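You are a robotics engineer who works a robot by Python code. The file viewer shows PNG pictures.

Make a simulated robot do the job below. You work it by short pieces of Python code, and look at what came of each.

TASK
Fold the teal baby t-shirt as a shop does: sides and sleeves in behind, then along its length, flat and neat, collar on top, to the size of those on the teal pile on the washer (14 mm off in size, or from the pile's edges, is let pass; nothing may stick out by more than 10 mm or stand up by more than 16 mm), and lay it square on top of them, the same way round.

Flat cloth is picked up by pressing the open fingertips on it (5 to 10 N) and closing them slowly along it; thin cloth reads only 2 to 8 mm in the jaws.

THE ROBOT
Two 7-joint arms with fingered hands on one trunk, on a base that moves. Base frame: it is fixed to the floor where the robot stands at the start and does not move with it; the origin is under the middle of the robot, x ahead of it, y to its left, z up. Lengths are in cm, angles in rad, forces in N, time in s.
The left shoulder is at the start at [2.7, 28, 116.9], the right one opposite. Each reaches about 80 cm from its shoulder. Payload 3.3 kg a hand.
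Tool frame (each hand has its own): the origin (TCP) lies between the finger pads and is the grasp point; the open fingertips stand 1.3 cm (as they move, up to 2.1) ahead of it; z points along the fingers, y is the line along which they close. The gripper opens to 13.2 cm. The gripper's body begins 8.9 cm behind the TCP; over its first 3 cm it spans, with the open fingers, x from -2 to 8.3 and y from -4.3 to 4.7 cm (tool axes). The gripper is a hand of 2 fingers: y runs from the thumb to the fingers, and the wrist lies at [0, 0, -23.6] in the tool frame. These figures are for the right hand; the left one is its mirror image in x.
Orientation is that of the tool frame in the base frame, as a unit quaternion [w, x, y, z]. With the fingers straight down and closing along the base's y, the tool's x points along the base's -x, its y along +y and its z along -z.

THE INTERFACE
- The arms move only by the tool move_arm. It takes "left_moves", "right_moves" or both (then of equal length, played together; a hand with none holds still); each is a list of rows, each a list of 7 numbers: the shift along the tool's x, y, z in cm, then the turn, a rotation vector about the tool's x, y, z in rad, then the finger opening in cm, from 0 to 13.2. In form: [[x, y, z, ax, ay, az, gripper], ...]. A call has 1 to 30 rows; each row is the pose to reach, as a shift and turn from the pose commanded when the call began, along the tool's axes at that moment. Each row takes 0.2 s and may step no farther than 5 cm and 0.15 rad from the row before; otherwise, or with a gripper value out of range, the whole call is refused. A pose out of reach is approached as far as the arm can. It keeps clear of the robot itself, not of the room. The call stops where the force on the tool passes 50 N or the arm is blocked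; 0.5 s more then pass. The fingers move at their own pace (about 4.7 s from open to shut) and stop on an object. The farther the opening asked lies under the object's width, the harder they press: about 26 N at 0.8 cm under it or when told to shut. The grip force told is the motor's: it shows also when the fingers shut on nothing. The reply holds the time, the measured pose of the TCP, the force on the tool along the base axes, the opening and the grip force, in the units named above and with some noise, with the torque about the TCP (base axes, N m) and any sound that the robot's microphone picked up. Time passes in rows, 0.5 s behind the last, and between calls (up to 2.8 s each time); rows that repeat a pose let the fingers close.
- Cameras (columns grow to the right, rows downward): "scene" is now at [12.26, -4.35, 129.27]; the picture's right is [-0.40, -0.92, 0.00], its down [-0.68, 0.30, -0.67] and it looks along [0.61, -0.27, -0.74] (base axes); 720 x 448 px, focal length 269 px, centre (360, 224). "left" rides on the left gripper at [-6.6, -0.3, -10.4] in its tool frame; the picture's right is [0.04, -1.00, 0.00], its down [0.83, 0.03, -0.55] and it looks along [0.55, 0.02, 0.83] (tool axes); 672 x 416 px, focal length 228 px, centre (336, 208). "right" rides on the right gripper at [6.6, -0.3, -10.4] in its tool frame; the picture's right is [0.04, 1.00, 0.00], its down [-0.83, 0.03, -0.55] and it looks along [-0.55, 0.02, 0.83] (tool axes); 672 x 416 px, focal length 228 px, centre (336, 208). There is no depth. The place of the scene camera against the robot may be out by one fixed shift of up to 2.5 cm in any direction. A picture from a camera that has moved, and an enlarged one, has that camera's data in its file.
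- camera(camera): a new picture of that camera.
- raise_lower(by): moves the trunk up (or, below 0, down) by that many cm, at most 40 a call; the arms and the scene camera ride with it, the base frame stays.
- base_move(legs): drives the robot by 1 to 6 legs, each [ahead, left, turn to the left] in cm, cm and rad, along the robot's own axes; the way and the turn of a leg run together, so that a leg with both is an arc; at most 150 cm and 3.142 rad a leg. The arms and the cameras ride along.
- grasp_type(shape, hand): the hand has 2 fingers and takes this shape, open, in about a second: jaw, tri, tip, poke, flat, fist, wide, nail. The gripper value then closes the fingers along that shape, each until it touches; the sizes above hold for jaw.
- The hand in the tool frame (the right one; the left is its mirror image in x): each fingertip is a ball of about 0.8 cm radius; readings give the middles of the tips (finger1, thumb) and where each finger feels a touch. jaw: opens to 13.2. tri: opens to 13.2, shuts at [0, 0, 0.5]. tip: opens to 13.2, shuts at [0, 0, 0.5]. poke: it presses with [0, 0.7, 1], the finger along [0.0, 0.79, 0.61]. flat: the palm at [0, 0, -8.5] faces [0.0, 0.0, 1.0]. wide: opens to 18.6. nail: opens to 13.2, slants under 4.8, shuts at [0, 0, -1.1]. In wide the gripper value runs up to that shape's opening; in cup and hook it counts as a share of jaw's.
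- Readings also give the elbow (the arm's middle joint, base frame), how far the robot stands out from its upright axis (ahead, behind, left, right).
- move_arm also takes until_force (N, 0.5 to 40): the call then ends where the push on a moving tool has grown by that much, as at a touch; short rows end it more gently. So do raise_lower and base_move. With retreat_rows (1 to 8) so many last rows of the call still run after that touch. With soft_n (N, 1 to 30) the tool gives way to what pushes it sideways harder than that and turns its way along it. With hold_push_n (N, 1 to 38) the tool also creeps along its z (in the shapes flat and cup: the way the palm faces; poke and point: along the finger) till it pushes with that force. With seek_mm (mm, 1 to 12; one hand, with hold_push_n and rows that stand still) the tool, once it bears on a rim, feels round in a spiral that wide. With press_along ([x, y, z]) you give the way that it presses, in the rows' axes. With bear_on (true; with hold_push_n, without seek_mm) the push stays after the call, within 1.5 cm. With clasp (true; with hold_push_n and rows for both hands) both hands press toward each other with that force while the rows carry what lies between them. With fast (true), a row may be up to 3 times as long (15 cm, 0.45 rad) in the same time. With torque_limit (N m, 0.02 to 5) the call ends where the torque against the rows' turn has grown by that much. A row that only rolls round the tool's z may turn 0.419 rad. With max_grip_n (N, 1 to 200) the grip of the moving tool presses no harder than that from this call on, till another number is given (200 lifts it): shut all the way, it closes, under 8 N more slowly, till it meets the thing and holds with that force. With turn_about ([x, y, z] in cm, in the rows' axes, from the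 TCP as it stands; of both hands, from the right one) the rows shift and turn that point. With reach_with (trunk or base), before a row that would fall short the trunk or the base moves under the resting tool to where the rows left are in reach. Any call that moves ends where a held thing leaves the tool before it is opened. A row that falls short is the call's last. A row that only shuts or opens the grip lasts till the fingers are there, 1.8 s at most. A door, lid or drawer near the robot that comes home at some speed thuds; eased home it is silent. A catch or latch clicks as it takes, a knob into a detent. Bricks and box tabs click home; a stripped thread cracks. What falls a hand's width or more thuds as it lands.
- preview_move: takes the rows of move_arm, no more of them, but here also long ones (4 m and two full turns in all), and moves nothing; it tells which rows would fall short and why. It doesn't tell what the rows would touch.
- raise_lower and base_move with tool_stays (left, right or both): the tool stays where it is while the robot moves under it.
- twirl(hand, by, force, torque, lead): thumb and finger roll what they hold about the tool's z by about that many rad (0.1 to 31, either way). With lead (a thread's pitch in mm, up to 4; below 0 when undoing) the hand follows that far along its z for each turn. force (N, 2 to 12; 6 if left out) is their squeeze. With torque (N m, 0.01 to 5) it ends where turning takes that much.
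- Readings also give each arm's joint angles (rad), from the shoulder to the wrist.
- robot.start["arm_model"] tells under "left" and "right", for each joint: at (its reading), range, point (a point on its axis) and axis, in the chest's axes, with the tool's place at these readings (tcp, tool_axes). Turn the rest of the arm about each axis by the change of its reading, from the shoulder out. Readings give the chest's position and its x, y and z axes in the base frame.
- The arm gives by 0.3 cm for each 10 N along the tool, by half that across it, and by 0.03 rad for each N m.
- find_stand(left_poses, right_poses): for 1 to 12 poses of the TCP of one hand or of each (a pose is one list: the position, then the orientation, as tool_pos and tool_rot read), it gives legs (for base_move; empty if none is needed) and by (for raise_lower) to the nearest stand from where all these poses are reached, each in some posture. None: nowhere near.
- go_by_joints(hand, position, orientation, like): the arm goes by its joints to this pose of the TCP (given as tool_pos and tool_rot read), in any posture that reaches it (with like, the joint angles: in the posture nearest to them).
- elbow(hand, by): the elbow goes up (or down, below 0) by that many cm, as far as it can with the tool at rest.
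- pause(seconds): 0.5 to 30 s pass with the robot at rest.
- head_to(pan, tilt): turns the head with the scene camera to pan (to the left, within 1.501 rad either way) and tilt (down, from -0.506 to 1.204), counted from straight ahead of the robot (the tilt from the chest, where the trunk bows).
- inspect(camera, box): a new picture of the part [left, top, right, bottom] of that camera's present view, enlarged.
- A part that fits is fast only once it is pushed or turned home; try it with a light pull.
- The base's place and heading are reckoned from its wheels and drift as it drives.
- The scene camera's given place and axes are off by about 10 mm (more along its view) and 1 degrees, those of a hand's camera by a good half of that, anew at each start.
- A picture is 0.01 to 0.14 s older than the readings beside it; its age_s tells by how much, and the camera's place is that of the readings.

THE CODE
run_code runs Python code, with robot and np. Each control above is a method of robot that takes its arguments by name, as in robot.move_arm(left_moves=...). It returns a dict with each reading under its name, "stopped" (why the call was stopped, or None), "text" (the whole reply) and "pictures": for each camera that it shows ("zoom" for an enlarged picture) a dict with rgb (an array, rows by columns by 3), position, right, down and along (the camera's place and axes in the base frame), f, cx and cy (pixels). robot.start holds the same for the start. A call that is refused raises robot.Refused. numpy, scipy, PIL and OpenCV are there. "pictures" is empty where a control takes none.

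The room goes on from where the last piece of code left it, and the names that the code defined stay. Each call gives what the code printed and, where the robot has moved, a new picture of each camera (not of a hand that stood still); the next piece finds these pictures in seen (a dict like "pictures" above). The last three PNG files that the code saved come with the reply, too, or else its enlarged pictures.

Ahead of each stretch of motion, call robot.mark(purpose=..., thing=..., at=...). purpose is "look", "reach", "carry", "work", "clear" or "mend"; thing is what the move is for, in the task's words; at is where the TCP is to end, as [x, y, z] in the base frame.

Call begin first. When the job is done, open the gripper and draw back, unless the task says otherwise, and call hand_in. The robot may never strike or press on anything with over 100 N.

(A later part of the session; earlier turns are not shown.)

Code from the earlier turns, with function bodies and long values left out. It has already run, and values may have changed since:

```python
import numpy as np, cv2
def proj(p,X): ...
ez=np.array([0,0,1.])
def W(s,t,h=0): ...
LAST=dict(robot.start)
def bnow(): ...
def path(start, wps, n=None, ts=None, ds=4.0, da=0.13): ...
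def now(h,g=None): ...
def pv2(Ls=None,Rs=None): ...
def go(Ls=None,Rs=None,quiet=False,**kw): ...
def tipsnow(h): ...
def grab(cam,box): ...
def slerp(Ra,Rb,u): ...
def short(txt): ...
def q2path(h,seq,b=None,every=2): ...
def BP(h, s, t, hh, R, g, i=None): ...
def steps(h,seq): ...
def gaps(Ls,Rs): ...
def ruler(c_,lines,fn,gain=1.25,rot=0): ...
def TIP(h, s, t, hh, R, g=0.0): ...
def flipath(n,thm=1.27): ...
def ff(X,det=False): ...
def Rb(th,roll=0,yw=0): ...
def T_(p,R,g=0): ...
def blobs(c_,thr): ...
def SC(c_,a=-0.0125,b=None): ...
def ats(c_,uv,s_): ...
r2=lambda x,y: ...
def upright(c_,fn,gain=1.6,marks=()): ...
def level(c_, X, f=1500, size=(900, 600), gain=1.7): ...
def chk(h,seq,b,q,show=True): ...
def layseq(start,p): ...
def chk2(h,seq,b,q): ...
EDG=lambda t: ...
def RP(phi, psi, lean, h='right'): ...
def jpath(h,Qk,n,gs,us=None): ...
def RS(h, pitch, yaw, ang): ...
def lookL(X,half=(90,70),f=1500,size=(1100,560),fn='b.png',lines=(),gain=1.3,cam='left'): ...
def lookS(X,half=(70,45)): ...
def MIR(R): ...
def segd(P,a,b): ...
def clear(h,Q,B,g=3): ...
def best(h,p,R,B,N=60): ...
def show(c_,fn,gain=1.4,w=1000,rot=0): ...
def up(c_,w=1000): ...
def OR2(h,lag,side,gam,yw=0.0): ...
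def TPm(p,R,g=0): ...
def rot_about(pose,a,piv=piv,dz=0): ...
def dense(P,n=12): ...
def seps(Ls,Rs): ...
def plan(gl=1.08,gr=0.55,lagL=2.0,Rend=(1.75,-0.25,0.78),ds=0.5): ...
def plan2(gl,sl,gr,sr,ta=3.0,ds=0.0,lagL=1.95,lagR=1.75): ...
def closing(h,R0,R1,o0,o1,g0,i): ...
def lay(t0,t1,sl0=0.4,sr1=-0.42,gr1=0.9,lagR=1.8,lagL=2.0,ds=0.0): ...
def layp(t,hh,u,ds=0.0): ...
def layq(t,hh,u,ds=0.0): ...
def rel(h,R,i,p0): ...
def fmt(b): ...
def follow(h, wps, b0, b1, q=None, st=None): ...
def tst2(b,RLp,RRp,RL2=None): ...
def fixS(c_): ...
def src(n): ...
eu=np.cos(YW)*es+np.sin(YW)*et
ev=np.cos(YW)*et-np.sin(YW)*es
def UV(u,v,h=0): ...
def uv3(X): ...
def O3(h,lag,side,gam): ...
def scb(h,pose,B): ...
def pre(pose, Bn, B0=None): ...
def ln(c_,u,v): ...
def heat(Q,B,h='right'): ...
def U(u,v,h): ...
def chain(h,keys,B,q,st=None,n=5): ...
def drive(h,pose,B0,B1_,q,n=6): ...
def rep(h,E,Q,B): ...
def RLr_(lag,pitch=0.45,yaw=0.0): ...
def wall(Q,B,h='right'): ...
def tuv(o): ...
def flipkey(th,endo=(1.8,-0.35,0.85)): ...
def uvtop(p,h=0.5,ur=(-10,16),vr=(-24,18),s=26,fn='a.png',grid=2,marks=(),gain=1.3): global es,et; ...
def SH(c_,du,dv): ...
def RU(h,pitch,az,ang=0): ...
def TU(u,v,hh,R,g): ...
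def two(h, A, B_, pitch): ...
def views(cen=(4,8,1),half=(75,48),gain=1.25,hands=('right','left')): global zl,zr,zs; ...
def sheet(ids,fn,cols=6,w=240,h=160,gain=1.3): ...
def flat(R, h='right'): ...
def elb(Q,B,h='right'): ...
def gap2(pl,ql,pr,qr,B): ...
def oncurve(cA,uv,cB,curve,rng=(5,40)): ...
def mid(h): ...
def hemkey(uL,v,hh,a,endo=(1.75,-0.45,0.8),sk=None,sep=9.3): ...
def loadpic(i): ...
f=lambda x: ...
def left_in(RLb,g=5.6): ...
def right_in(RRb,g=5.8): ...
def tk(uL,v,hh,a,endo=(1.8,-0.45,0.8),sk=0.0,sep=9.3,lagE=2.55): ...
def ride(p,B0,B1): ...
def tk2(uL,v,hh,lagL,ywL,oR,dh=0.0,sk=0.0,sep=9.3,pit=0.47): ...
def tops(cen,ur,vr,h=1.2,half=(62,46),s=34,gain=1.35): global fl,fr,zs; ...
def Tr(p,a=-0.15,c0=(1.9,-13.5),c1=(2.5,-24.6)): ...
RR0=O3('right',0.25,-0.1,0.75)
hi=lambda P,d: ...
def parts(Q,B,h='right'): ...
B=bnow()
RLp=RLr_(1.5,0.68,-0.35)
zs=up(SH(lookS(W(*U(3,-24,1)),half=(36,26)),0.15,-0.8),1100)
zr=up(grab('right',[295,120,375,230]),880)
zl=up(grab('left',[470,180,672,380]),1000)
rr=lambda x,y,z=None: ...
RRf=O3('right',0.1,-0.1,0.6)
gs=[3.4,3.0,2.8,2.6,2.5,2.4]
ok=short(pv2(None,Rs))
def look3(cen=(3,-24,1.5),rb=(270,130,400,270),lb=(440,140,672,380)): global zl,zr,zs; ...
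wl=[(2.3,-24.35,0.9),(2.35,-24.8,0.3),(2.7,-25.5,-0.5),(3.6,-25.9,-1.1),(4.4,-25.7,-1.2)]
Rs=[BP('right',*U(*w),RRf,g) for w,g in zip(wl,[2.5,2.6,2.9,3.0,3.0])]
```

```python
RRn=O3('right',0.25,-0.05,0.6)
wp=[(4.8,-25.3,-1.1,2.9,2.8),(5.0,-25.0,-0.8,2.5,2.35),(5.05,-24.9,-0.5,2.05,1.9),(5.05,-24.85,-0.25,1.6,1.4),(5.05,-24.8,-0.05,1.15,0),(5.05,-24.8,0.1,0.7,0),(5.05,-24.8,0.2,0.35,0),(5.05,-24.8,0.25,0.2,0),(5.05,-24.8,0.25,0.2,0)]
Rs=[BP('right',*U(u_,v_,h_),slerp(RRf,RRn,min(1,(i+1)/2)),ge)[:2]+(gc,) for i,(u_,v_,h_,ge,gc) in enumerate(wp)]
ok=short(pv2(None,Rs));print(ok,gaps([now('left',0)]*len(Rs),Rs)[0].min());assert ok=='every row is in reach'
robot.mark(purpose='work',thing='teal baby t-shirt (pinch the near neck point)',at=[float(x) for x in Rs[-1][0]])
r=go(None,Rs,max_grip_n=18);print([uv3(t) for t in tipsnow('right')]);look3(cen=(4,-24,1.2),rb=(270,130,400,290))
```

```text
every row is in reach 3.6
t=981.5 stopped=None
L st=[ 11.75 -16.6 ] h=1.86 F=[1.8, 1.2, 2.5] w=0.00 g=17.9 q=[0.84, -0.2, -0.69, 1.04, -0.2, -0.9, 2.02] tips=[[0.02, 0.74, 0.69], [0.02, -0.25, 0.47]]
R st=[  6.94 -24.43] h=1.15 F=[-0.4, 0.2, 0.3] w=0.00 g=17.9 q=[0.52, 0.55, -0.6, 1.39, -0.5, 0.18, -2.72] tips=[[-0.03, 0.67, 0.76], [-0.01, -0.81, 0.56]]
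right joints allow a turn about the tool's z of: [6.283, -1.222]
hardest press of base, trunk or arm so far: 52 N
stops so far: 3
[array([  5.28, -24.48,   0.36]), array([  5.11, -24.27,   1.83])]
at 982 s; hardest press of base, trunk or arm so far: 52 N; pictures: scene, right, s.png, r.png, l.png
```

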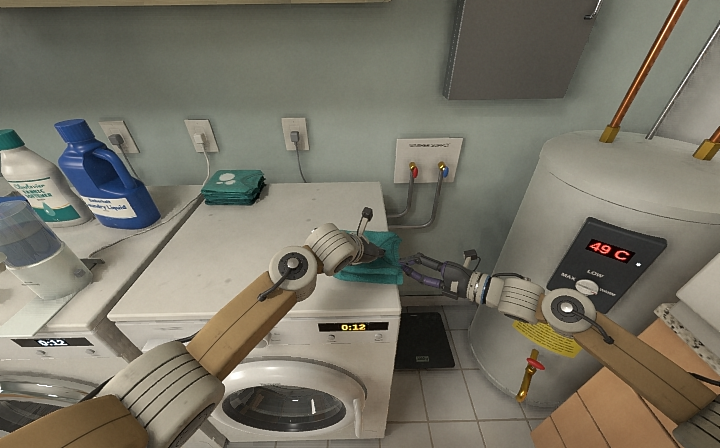

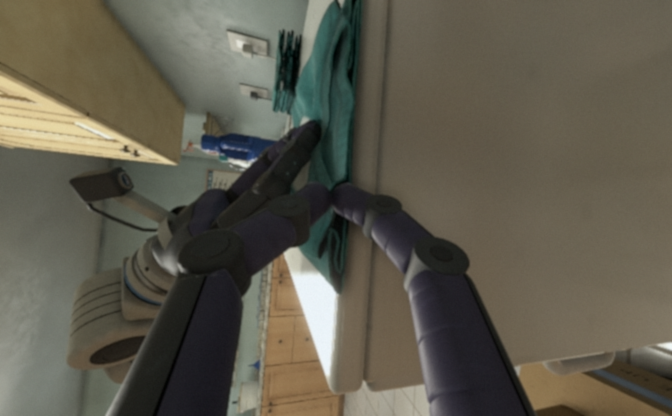

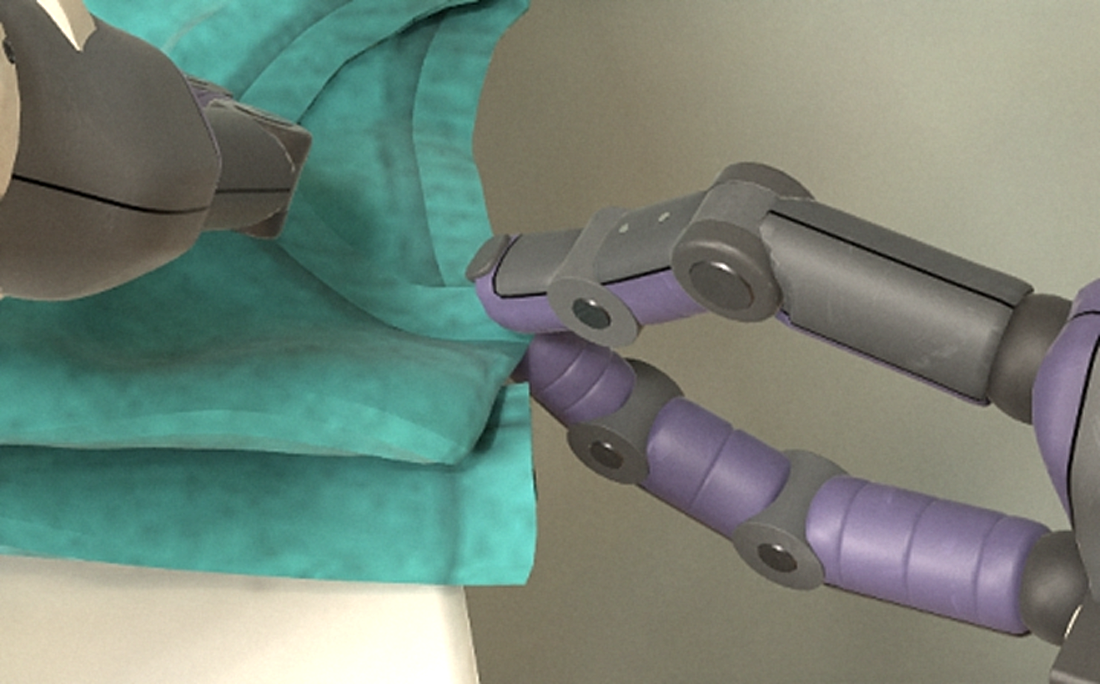

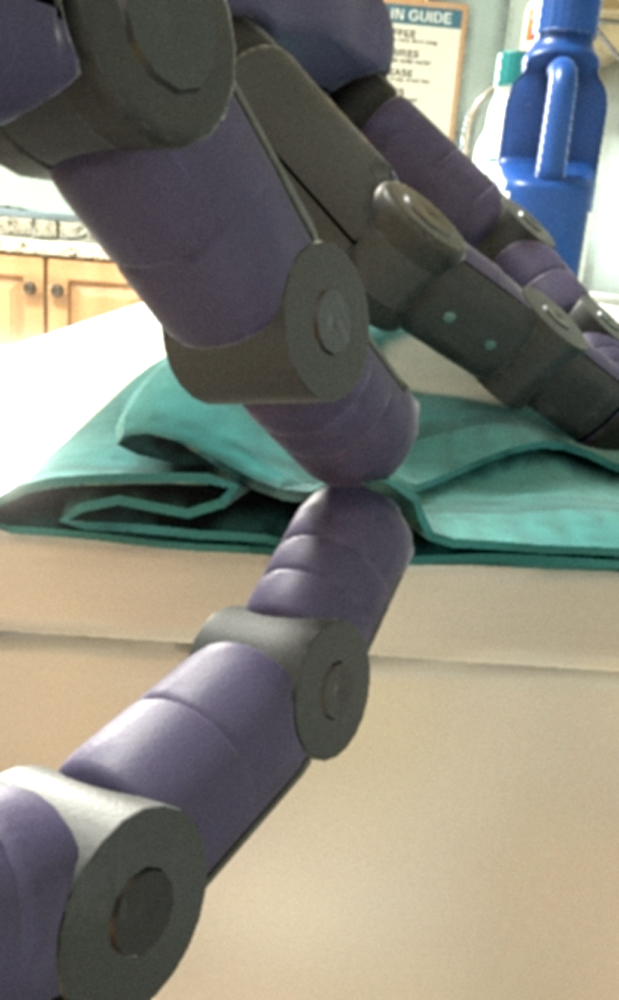

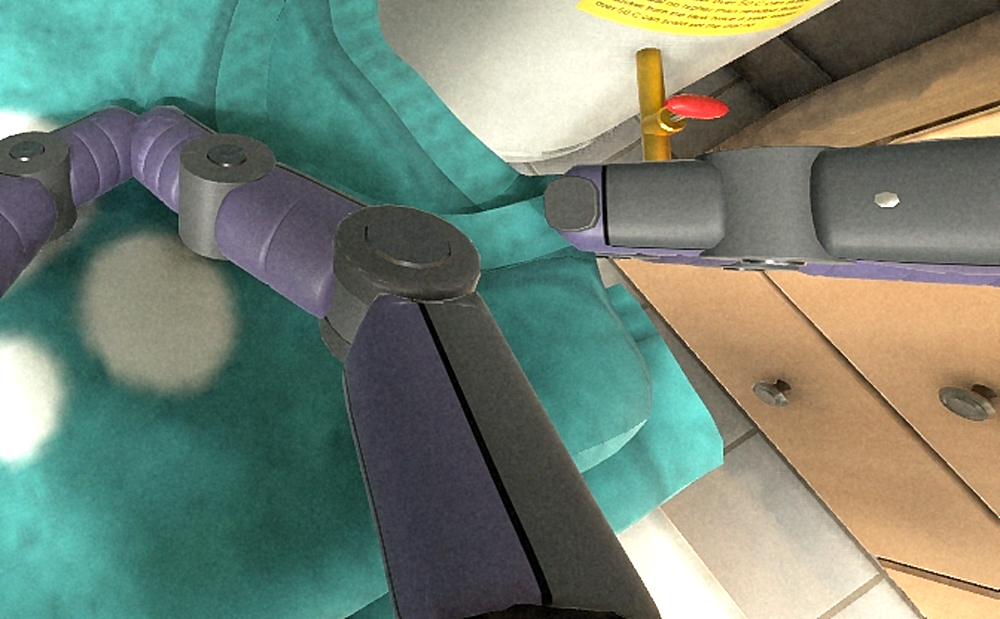

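```python
B=bnow()
for lag,pit,yw in ((0.3,0.7,-0.1),(0.35,0.6,-0.05),(0.4,0.7,-0.3),(0.2,0.6,-0.25),(0.5,0.75,-0.2)):
    RLh=RLr_(lag,pit,yw)
    KL=[TU(10.0,-17.3,4.5,RLp,1.3),TU(4.0,-17.5,7.0,slerp(RLp,RLh,0.45),2.2),TU(-1.5,-19.5,5.0,RLh,2.6)]
    Ls=path(now('left',0),KL,n=14,ts=[2,8,14]);L2=Ls+[TU(1.0,-20,4.0,RLh,2.6),TU(2.6,-20.3,3.8,RLh,0),TU(3.2,-19.8,5.0,RLh,0)]
    Q=q2path('left',L2)
    print(lag,pit,yw,short(pv2(L2,None)),Q[-1].round(2),Q[:,1].min().round(2),steps('left',Ls))
    for RRx in (RRn,O3('right',0.25,-0.05,0.35)):
        for nm,P in (('neck up',TU(5.8,-23.4,5.2,RRx,0)),('flap',TU(2.4,-23.5,1.5,RRx,2.4)),('flap in',TU(6.5,-23.3,2.2,RRx,0))):
            print('    ',nm,gaps([L2[-1]]*3,[P]*3)[0][-1],end='')
        print(q2path('right',[P]*3)[-1].round(2))
```

```text
0.3 0.7 -0.1 every row is in reach [ 1.03 -0.17 -1.13  1.28 -0.51 -1.29  1.78] -0.21 (np.float64(1.74), np.float64(0.097))
     neck up 2.2     flap 1.3     flap in 3.2[ 0.58  0.52 -0.62  1.32 -0.51  0.19 -2.72]
     neck up 2.2     flap 1.3     flap in 3.2[ 0.89  0.49 -0.82  0.9  -0.78  0.54 -2.8 ]
0.35 0.6 -0.05 every row is in reach [ 1.07 -0.14 -1.34  1.32 -0.32 -1.3   1.89] -0.21 (np.float64(1.74), np.float64(0.092))
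     neck up 2.4     flap 1.3     flap in 3.2[ 0.58  0.52 -0.62  1.32 -0.51  0.19 -2.72]
     neck up 2.3     flap 1.3     flap in 3.2[ 0.89  0.49 -0.82  0.9  -0.78  0.54 -2.8 ]
0.4 0.7 -0.3 every row is in reach [ 0.98 -0.09 -1.02  1.36 -0.58 -1.14  1.71] -0.21 (np.float64(1.74), np.float64(0.098))
     neck up 2.2     flap 1.4     flap in 3.2[ 0.58  0.52 -0.62  1.32 -0.51  0.19 -2.72]
     neck up 2.2     flap 1.4     flap in 3.2[ 0.89  0.49 -0.82  0.9  -0.78  0.54 -2.8 ]
0.2 0.6 -0.25 every row is in reach [ 1.08 -0.02 -1.3   1.42 -0.43 -1.11  1.7 ] -0.21 (np.float64(1.75), np.float64(0.114))
     neck up 2.1     flap 1.5     flap in 3.2[ 0.58  0.52 -0.62  1.32 -0.51  0.19 -2.72]
     neck up 2.1     flap 1.5     flap in 3.2[ 0.89  0.49 -0.82  0.9  -0.78  0.54 -2.8 ]
0.5 0.75 -0.2 every row is in reach [ 0.96 -0.17 -0.98  1.3  -0.55 -1.26  1.79] -0.21 (np.float64(1.74), np.float64(0.083))
     neck up 2.3     flap 1.3     flap in 3.2[ 0.58  0.52 -0.62  1.32 -0.51  0.19 -2.72]
     neck up 2.3     flap 1.3     flap in 3.2[ 0.89  0.49 -0.82  0.9  -0.78  0.54 -2.8 ]
at 982 s; hardest press of base, trunk or arm so far: 52 N; pictures: scene
```

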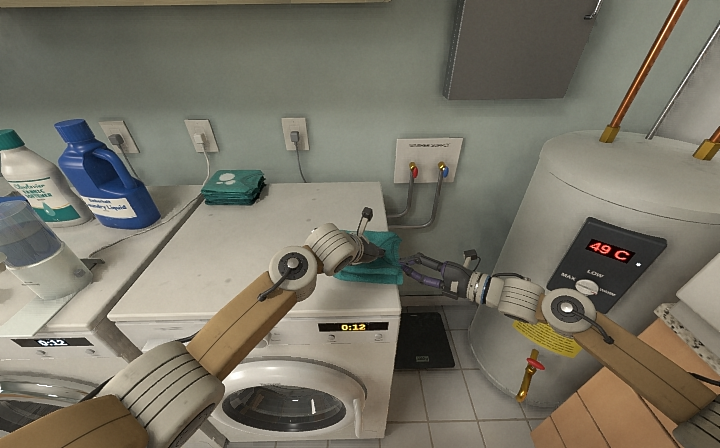

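```python
RLh=RLr_(0.35,0.62,-0.2)
KL=[TU(10.0,-17.3,4.5,RLp,1.3),TU(4.0,-16.8,7.5,slerp(RLp,RLh,0.45),2.2),TU(-2.0,-19.0,5.2,RLh,2.6)]
Ls=path(now('left',0),KL,n=14,ts=[2,8,14])
R0=now('right',0);Rs=[R0]*6+path(R0,[TIP('right',*U(5.3,-24.15,2.8),RRn),TIP('right',*U(5.6,-23.45,4.9),RRn)],n=8)
ok=short(pv2(Ls,Rs));gp=gaps(Ls,Rs)[0];print(ok,gp);assert ok=='every row is in reach' and gp.min()>1.2
robot.mark(purpose='mend',thing='teal baby t-shirt (raise the near shoulder off the flap)',at=[float(x) for x in Rs[-1][0]])
r=go(Ls,Rs);print([uv3(t) for t in tipsnow('left')],mid('right'));look3(cen=(4,-20,2.5),rb=(290,110,450,330),lb=(190,60,520,330))
```

```text
every row is in reach [4.6 5.2 5.6 5.6 5.6 5.8 5.7 5.7 5.8 5.9 6.2 6.5 6.1 6. ]
t=984.8 stopped=None
L st=[ -0.73 -19.04] h=5.43 F=[1.5, 0.5, -1.2] w=2.62 g=0.1 q=[0.94, 0.01, -1.22, 1.68, -0.46, -1.38, 1.83] tips=[[0.02, 1.97, 0.48], [0.03, -2.15, 0.49]]
R st=[  7.21 -23.54] h=4.90 F=[-0.3, 0.2, 0.2] w=0.00 g=18.6 q=[0.55, 0.55, -0.56, 1.49, -0.55, 0.08, -2.65] tips=[[-0.03, 0.67, 0.76], [-0.01, -0.81, 0.56]]
left joints allow a turn about the tool's z of: [3.665, -2.443]
right joints allow a turn about the tool's z of: [6.283, -1.222]
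hardest press of base, trunk or arm so far: 52 N
stops so far: 3
[array([ -0.75, -18.65,   6.65]), array([ -3.29, -19.38,   3.49])] [  5.54 -23.51   4.84]
at 985 s; hardest press of base, trunk or arm so far: 52 N; pictures: scene, right, left, s.png, r.png, l.png
```

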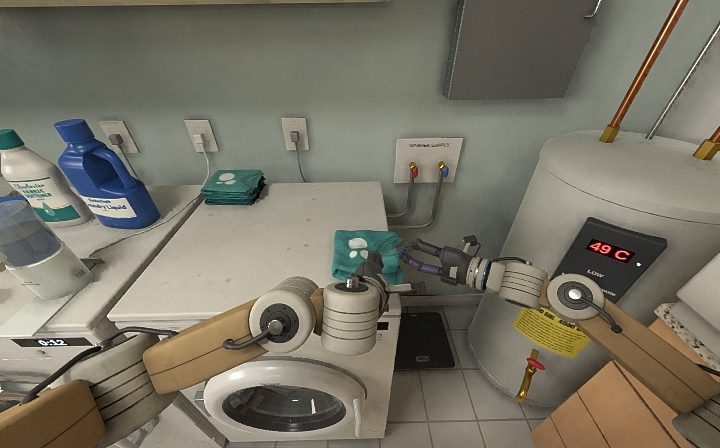

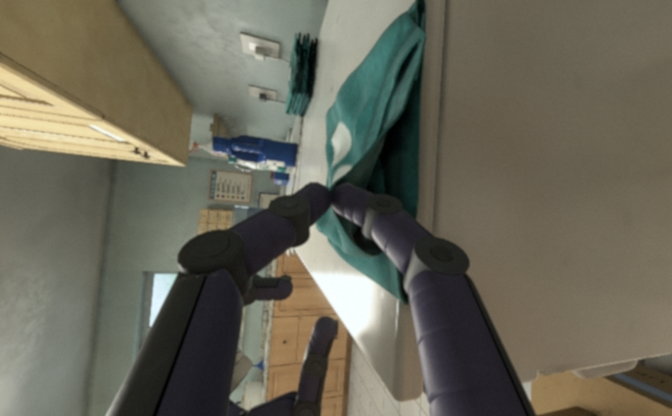

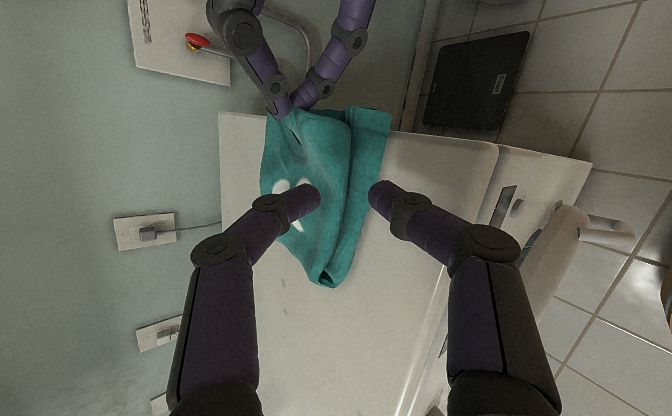

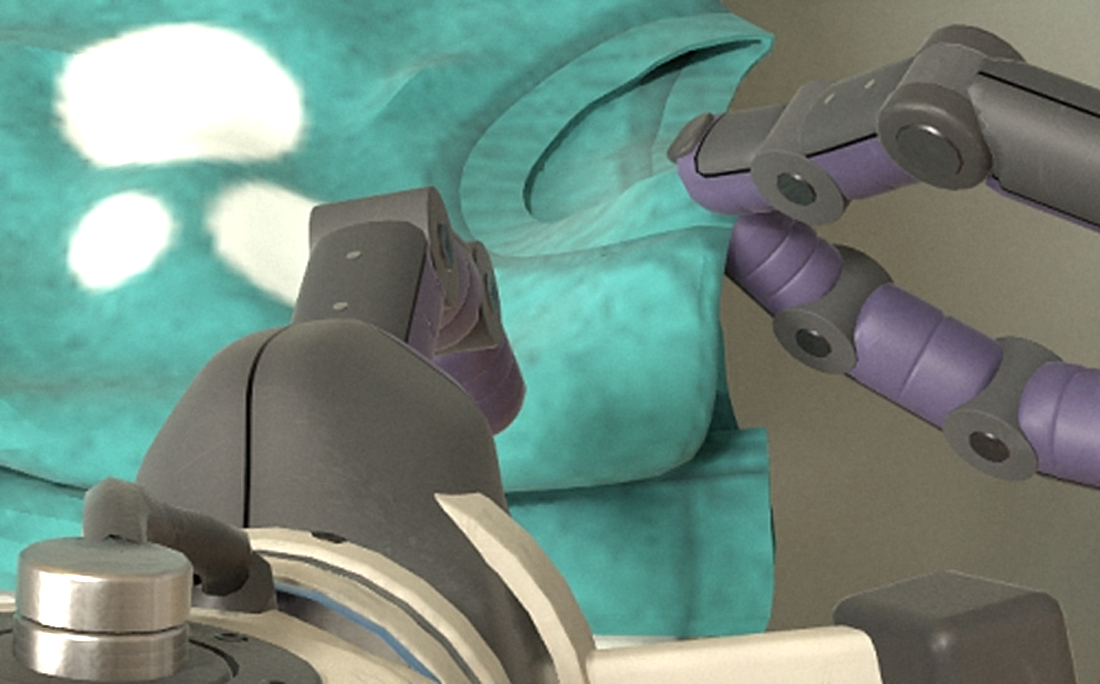

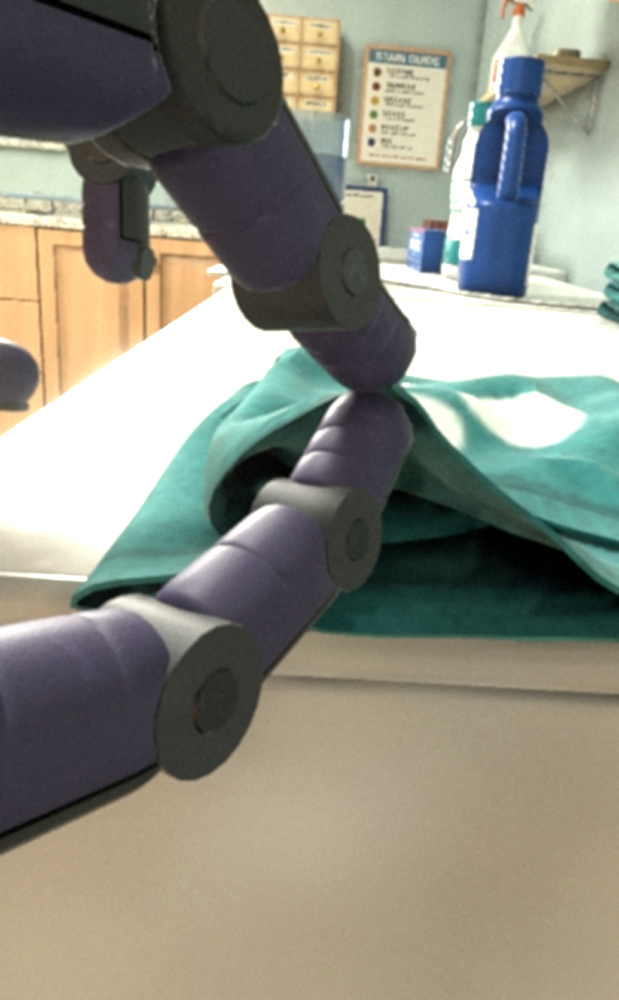

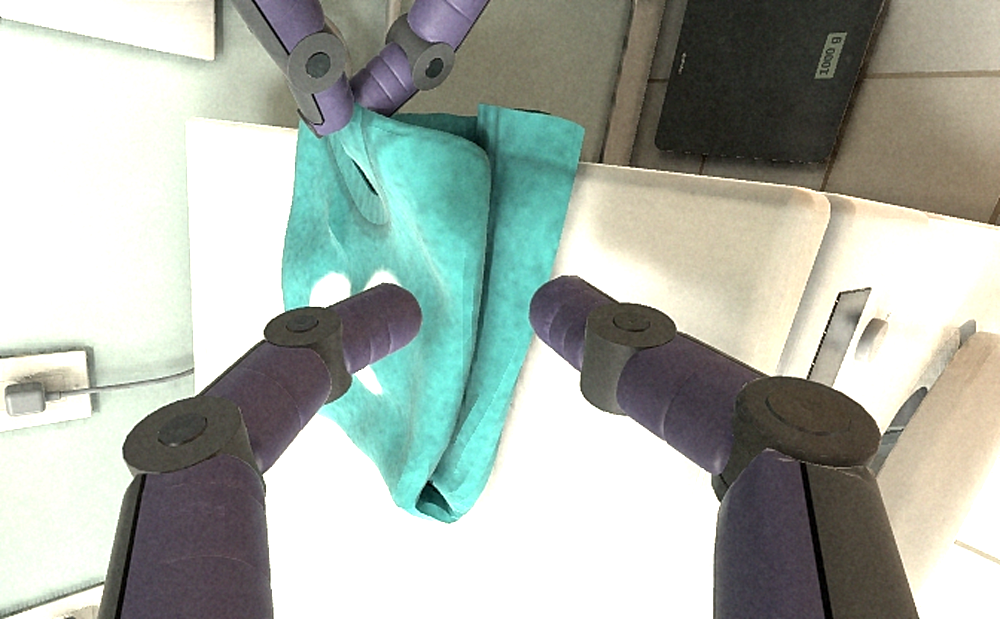

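```python
print('shoulder corner',tuv([(zs,690,460),(zl,489,157),rr(210,505)]))
print('flap',tuv([(zs,767,430),(zl,480,104)]),'nose',tuv([(zs,760,633),(zl,585,127),rr(75,597)]))
edgeS=[(690,462),(640,480),(560,489),(505,492)]
for p in [(489,190),(486,240),(482,300)]: print(oncurve(zl,p,zs,edgeS,rng=(8,30)))
zr=up(grab('right',[310,190,430,310]),1000);ruler(zr,[],'r.png',2.0,rot=-1)
zl=up(grab('left',[290,90,410,300]),1200);ruler(zl,[],'l.png',1.3,rot=-1)
```

```text
shoulder corner (array([  2.28, -22.65,   1.78]), array([0.1 , 0.14, 0.13]))
flap (array([  3.39, -24.2 ,   1.35]), array([0.02, 0.02])) nose (array([ -0.1 , -23.8 ,   0.17]), array([0.02, 0.05, 0.03]))
(array([  1.82, -21.64,   1.81]), np.float64(0.2))
(array([  1.8 , -20.05,   1.61]), np.float64(0.1))
(array([ -1.49, -19.19,   4.51]), np.float64(29.6))
at 985 s; hardest press of base, trunk or arm so far: 52 N; pictures: r.png, l.png
```

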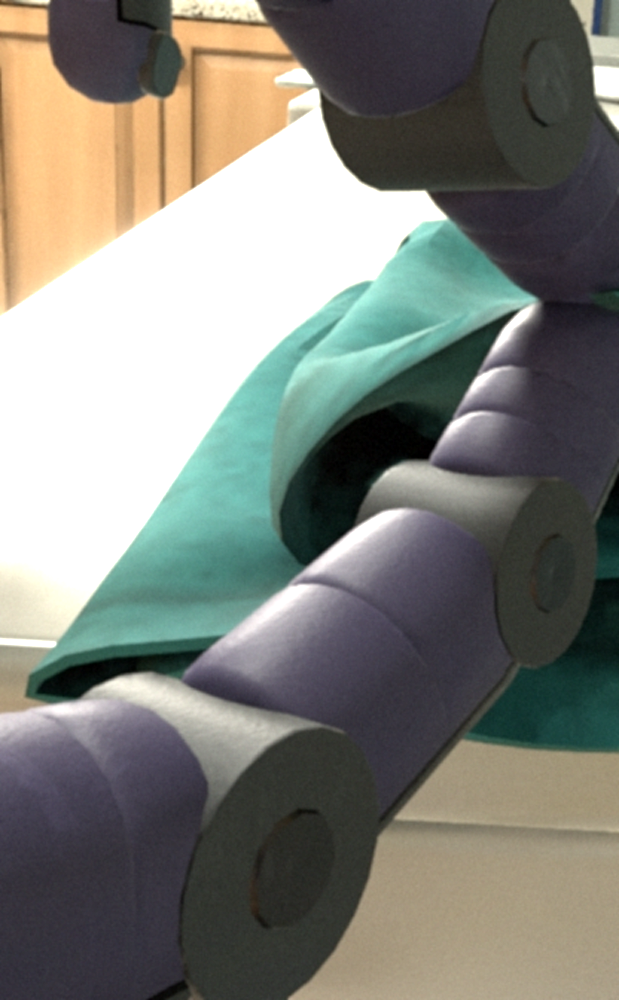

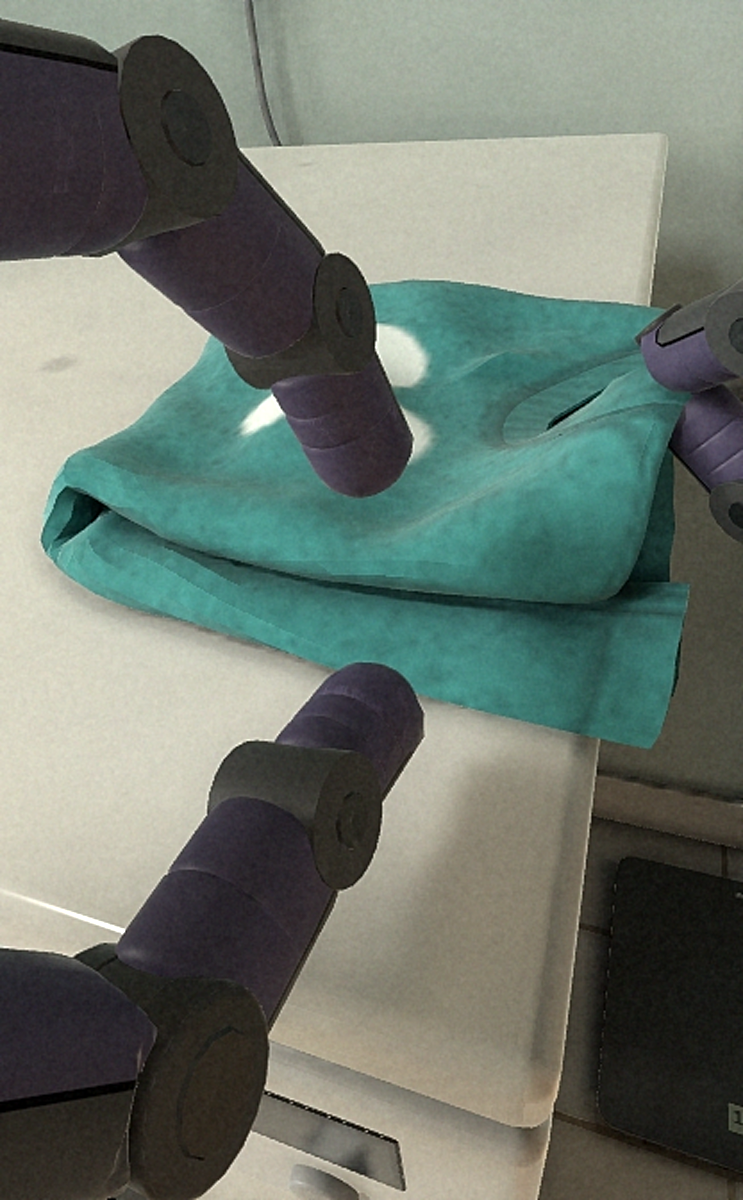

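```python
RLh2=RLr_(0.28,0.8,-0.15)
wp=[(-1.6,-20.1,2.7,2.6,2.6),(-0.3,-20.3,2.05,2.6,2.6),(0.6,-20.3,1.87,2.55,2.5),(1.15,-20.3,1.83,2.2,2.05),(1.5,-20.3,1.85,1.75,1.55),(1.75,-20.3,1.9,1.3,1.2),(1.9,-20.3,1.95,0.9,0),(2.05,-20.3,2.05,0.5,0),(2.1,-20.3,2.15,0.3,0),(2.1,-20.3,2.2,0.25,0),(2.1,-20.3,2.2,0.25,0)]
Ls=[BP('left',*U(u_,v_,h_),slerp(RLh,RLh2,min(1,(i+1)/2)),ge,1)[:2]+(gc,) for i,(u_,v_,h_,ge,gc) in enumerate(wp)]
ok=short(pv2(Ls,None));gp=gaps(Ls,[now('right',0)]*len(Ls))[0];print(ok,gp,steps('left',Ls));assert ok=='every row is in reach' and gp.min()>1.0
robot.mark(purpose='mend',thing='teal baby t-shirt (hold the near shoulder up)',at=[float(x) for x in Ls[-1][0]])
r=go(Ls,None,max_grip_n=18);print([uv3(t) for t in tipsnow('left')],mid('right'));look3(cen=(4,-20,2.5),rb=(290,150,450,330),lb=(240,100,440,300))
```

```text
every row is in reach [3.9 2.7 2.3 2.3 2.3 2.4 2.6 2.5 2.5 2.5 2.5] (np.float64(2.19), np.float64(0.095))
t=987.3 stopped=None
L st=[  4.14 -19.8 ] h=3.15 F=[1.6, 0.5, -1.3] w=0.86 g=17.5 q=[0.97, -0.19, -0.99, 1.24, -0.6, -1.28, 1.66] tips=[[-0.05, 0.59, 0.28], [-0.02, -1.0, 0.31]]
R st=[  7.22 -23.53] h=4.93 F=[-0.5, 0.3, 0.4] w=0.00 g=18.2 q=[0.55, 0.55, -0.56, 1.49, -0.55, 0.08, -2.65] tips=[[-0.03, 0.67, 0.76], [-0.01, -0.81, 0.56]]
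left joints allow a turn about the tool's z of: [3.316, -0.698]
hardest press of base, trunk or arm so far: 52 N
stops so far: 3
[array([  3.07, -20.11,   3.35]), array([  1.92, -20.25,   2.26])] [  5.55 -23.5    4.87]
at 987 s; hardest press of base, trunk or arm so far: 52 N; pictures: scene, left, s.png, r.png, l.png
```

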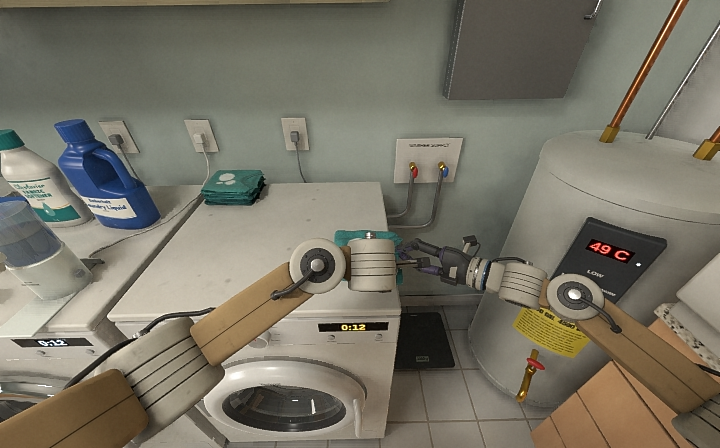

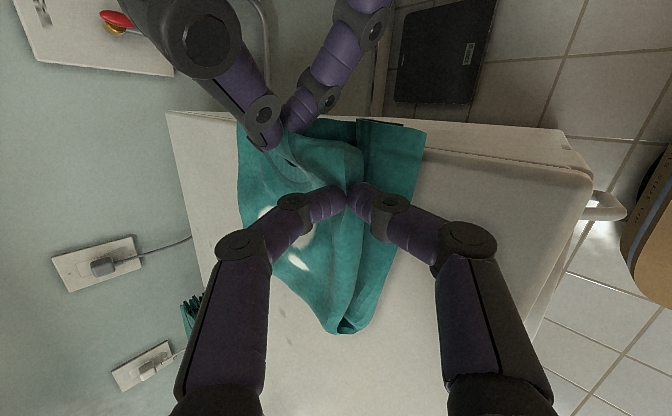

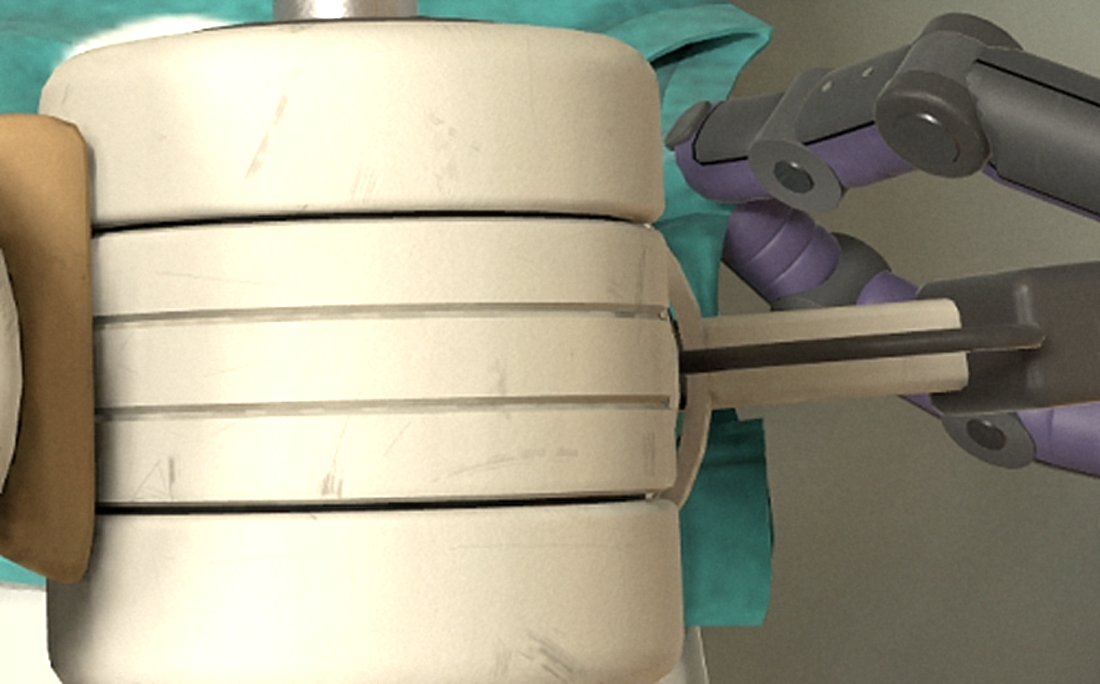

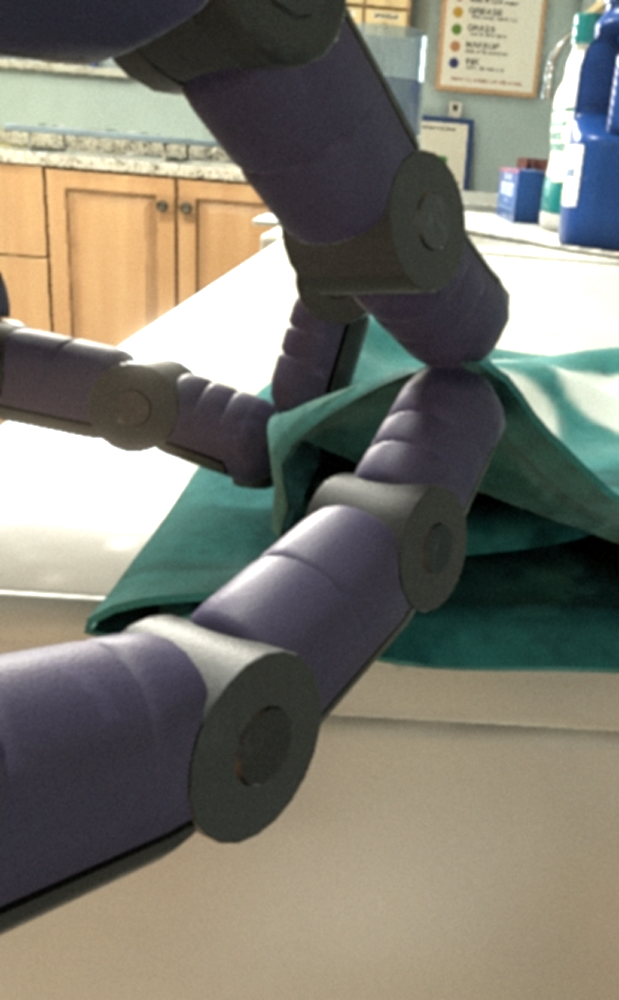

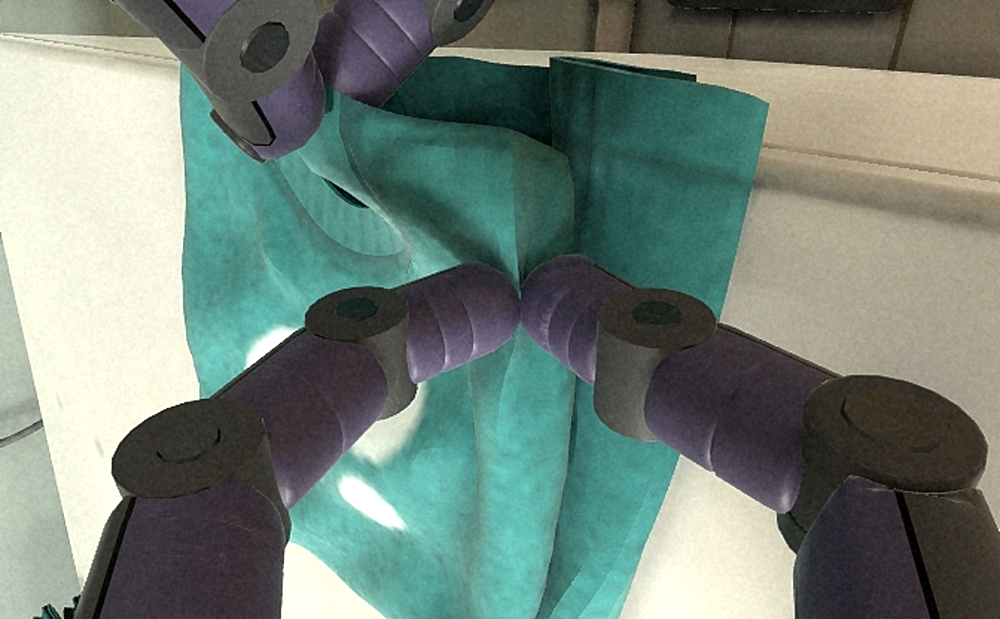

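```python
B=bnow();L0=now('left',0);RLh2=L0[1]
Ls=path(L0,[TIP('left',*U(2.7,-19.8,3.7),RLh2),TIP('left',*U(3.0,-18.9,4.5),RLh2)],n=6)
R0=now('right',0)
for az_d,pit in (((-2.9,0.8),0.35),((-2.8,1.1),0.35),((-2.9,0.8),0.55)):
    A_=np.array([4.35,-23.6,1.2]);Bb=A_+np.array([*az_d,0.75]);PF=two('right',A_,Bb,pit);RF=PF[1]
    Pre=(PF[0]-2.2*ev+0.5*ez,RF,2.0)
    KR=[(R0[0]-0.2*ez,R0[1],1.6),(R0[0]-0.6*ez-1.6*ev,R0[1],2.2),(R0[0]-1.5*ez-3.4*ev-1.5*eu,slerp(R0[1],RF,0.55),2.0),Pre]
    Rs=path(R0,KR,n=15,ts=[1,3,9,15]);Q=q2path('right',Rs+[PF,(PF[0]+4*eu+0.7*ez,RF,0)])
    gp=gaps(Ls+[Ls[-1]]*11,Rs+[PF,(PF[0]+4*eu+0.7*ez,RF,0)])[0]
    print(az_d,pit,short(pv2(Ls+[Ls[-1]]*9,Rs)),steps('right',Rs),Q[-2].round(2),Q[-1].round(2),wall(Q,B).min(),gp)
```

```text
(-2.9, 0.8) 0.35 every row is in reach (np.float64(0.95), np.float64(0.12)) [ 1.36  0.58 -2.16  1.05  0.43  0.73 -2.98] [ 1.28  0.44 -2.05  0.69  0.41  0.93 -2.92] 5.0 [2.8 3.2 3.9 4.2 4.7 5.3 5.5 5.6 5.6 5.5 5.4 5.2 5.1 4.8 4.5 2.7 3.6]
(-2.8, 1.1) 0.35 every row is in reach (np.float64(0.95), np.float64(0.115)) [ 1.4   0.62 -2.22  1.22  0.45  0.53 -2.98] [ 1.35  0.52 -2.14  0.94  0.44  0.68 -2.9 ] 4.199999999999989 [2.8 3.2 3.9 4.2 4.7 5.2 5.5 5.5 5.5 5.4 5.3 5.1 4.8 4.5 4.2 2.4 3.4]
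(-2.9, 0.8) 0.55 every row is in reach (np.float64(0.95), np.float64(0.127)) [ 1.53  0.53 -2.29  1.11  0.25  0.71 -2.97] [ 1.45  0.41 -2.2   0.76  0.24  0.91 -2.92] 5.299999999999997 [2.8 3.2 3.9 4.2 4.7 5.2 5.4 5.5 5.5 5.4 5.4 5.2 5.  4.8 4.5 2.7 3.6]
at 987 s; hardest press of base, trunk or arm so far: 52 N; pictures: scene
```

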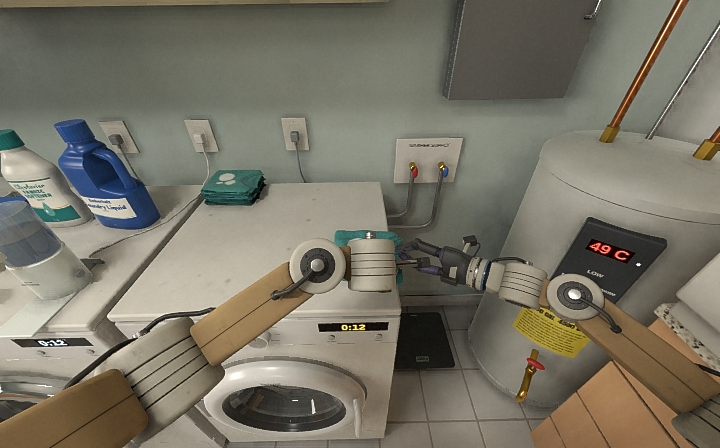

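```python
A_=np.array([4.35,-23.6,1.2]);Bb=A_+np.array([-2.9,0.8,0.75]);PF=two('right',A_,Bb,0.35);RF=PF[1]
Pre=(PF[0]-2.2*ev+0.5*ez,RF,2.0)
KR=[(R0[0]-0.2*ez,R0[1],1.6),(R0[0]-0.6*ez-1.6*ev,R0[1],2.2),(R0[0]-1.5*ez-3.0*ev-0.5*eu,slerp(R0[1],RF,0.55),2.0),Pre]
Rs=path(R0,KR,n=15,ts=[1,3,9,15]);Rs[0]=Rs[0][:2]+(1.6,)
assert short(pv2(Ls+[Ls[-1]]*9,Rs))=='every row is in reach'
robot.mark(purpose='mend',thing='teal baby t-shirt (corner of the near flap)',at=[float(x) for x in Rs[-1][0]])
r=go(Ls,Rs);print([uv3(t) for t in tipsnow('left')],[uv3(t) for t in tipsnow('right')],wall(LAST['right_joint angles'],bnow()));look3(cen=(4,-22,2.0),rb=(190,40,480,260),lb=(240,60,440,300))
```

```text
t=990.9 stopped=None
L st=[  4.52 -18.51] h=4.83 F=[1.6, 0.5, -1.3] w=0.86 g=17.8 q=[0.96, -0.18, -0.89, 1.29, -0.67, -1.33, 1.64] tips=[[-0.05, 0.59, 0.28], [-0.02, -1.0, 0.31]]
R st=[  5.11 -25.64] h=2.22 F=[0.0, 0.1, 0.2] w=1.98 g=0.0 q=[1.36, 0.63, -2.11, 1.08, 0.37, 0.77, -3.04] tips=[[0.0, 1.78, 0.54], [-0.05, -1.9, 0.52]]
left joints allow a turn about the tool's z of: [4.014, -1.047]
right joints allow a turn about the tool's z of: [6.283, -0.349]
hardest press of base, trunk or arm so far: 52 N
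stops so far: 3
[array([  3.55, -18.85,   5.03]), array([  2.4 , -19.  ,   3.94])] [array([  4.68, -25.93,   1.62]), array([  1.21, -25.03,   2.47])] [8.4]
at 991 s; hardest press of base, trunk or arm so far: 52 N; pictures: scene, right, left, s.png, r.png, l.png
```

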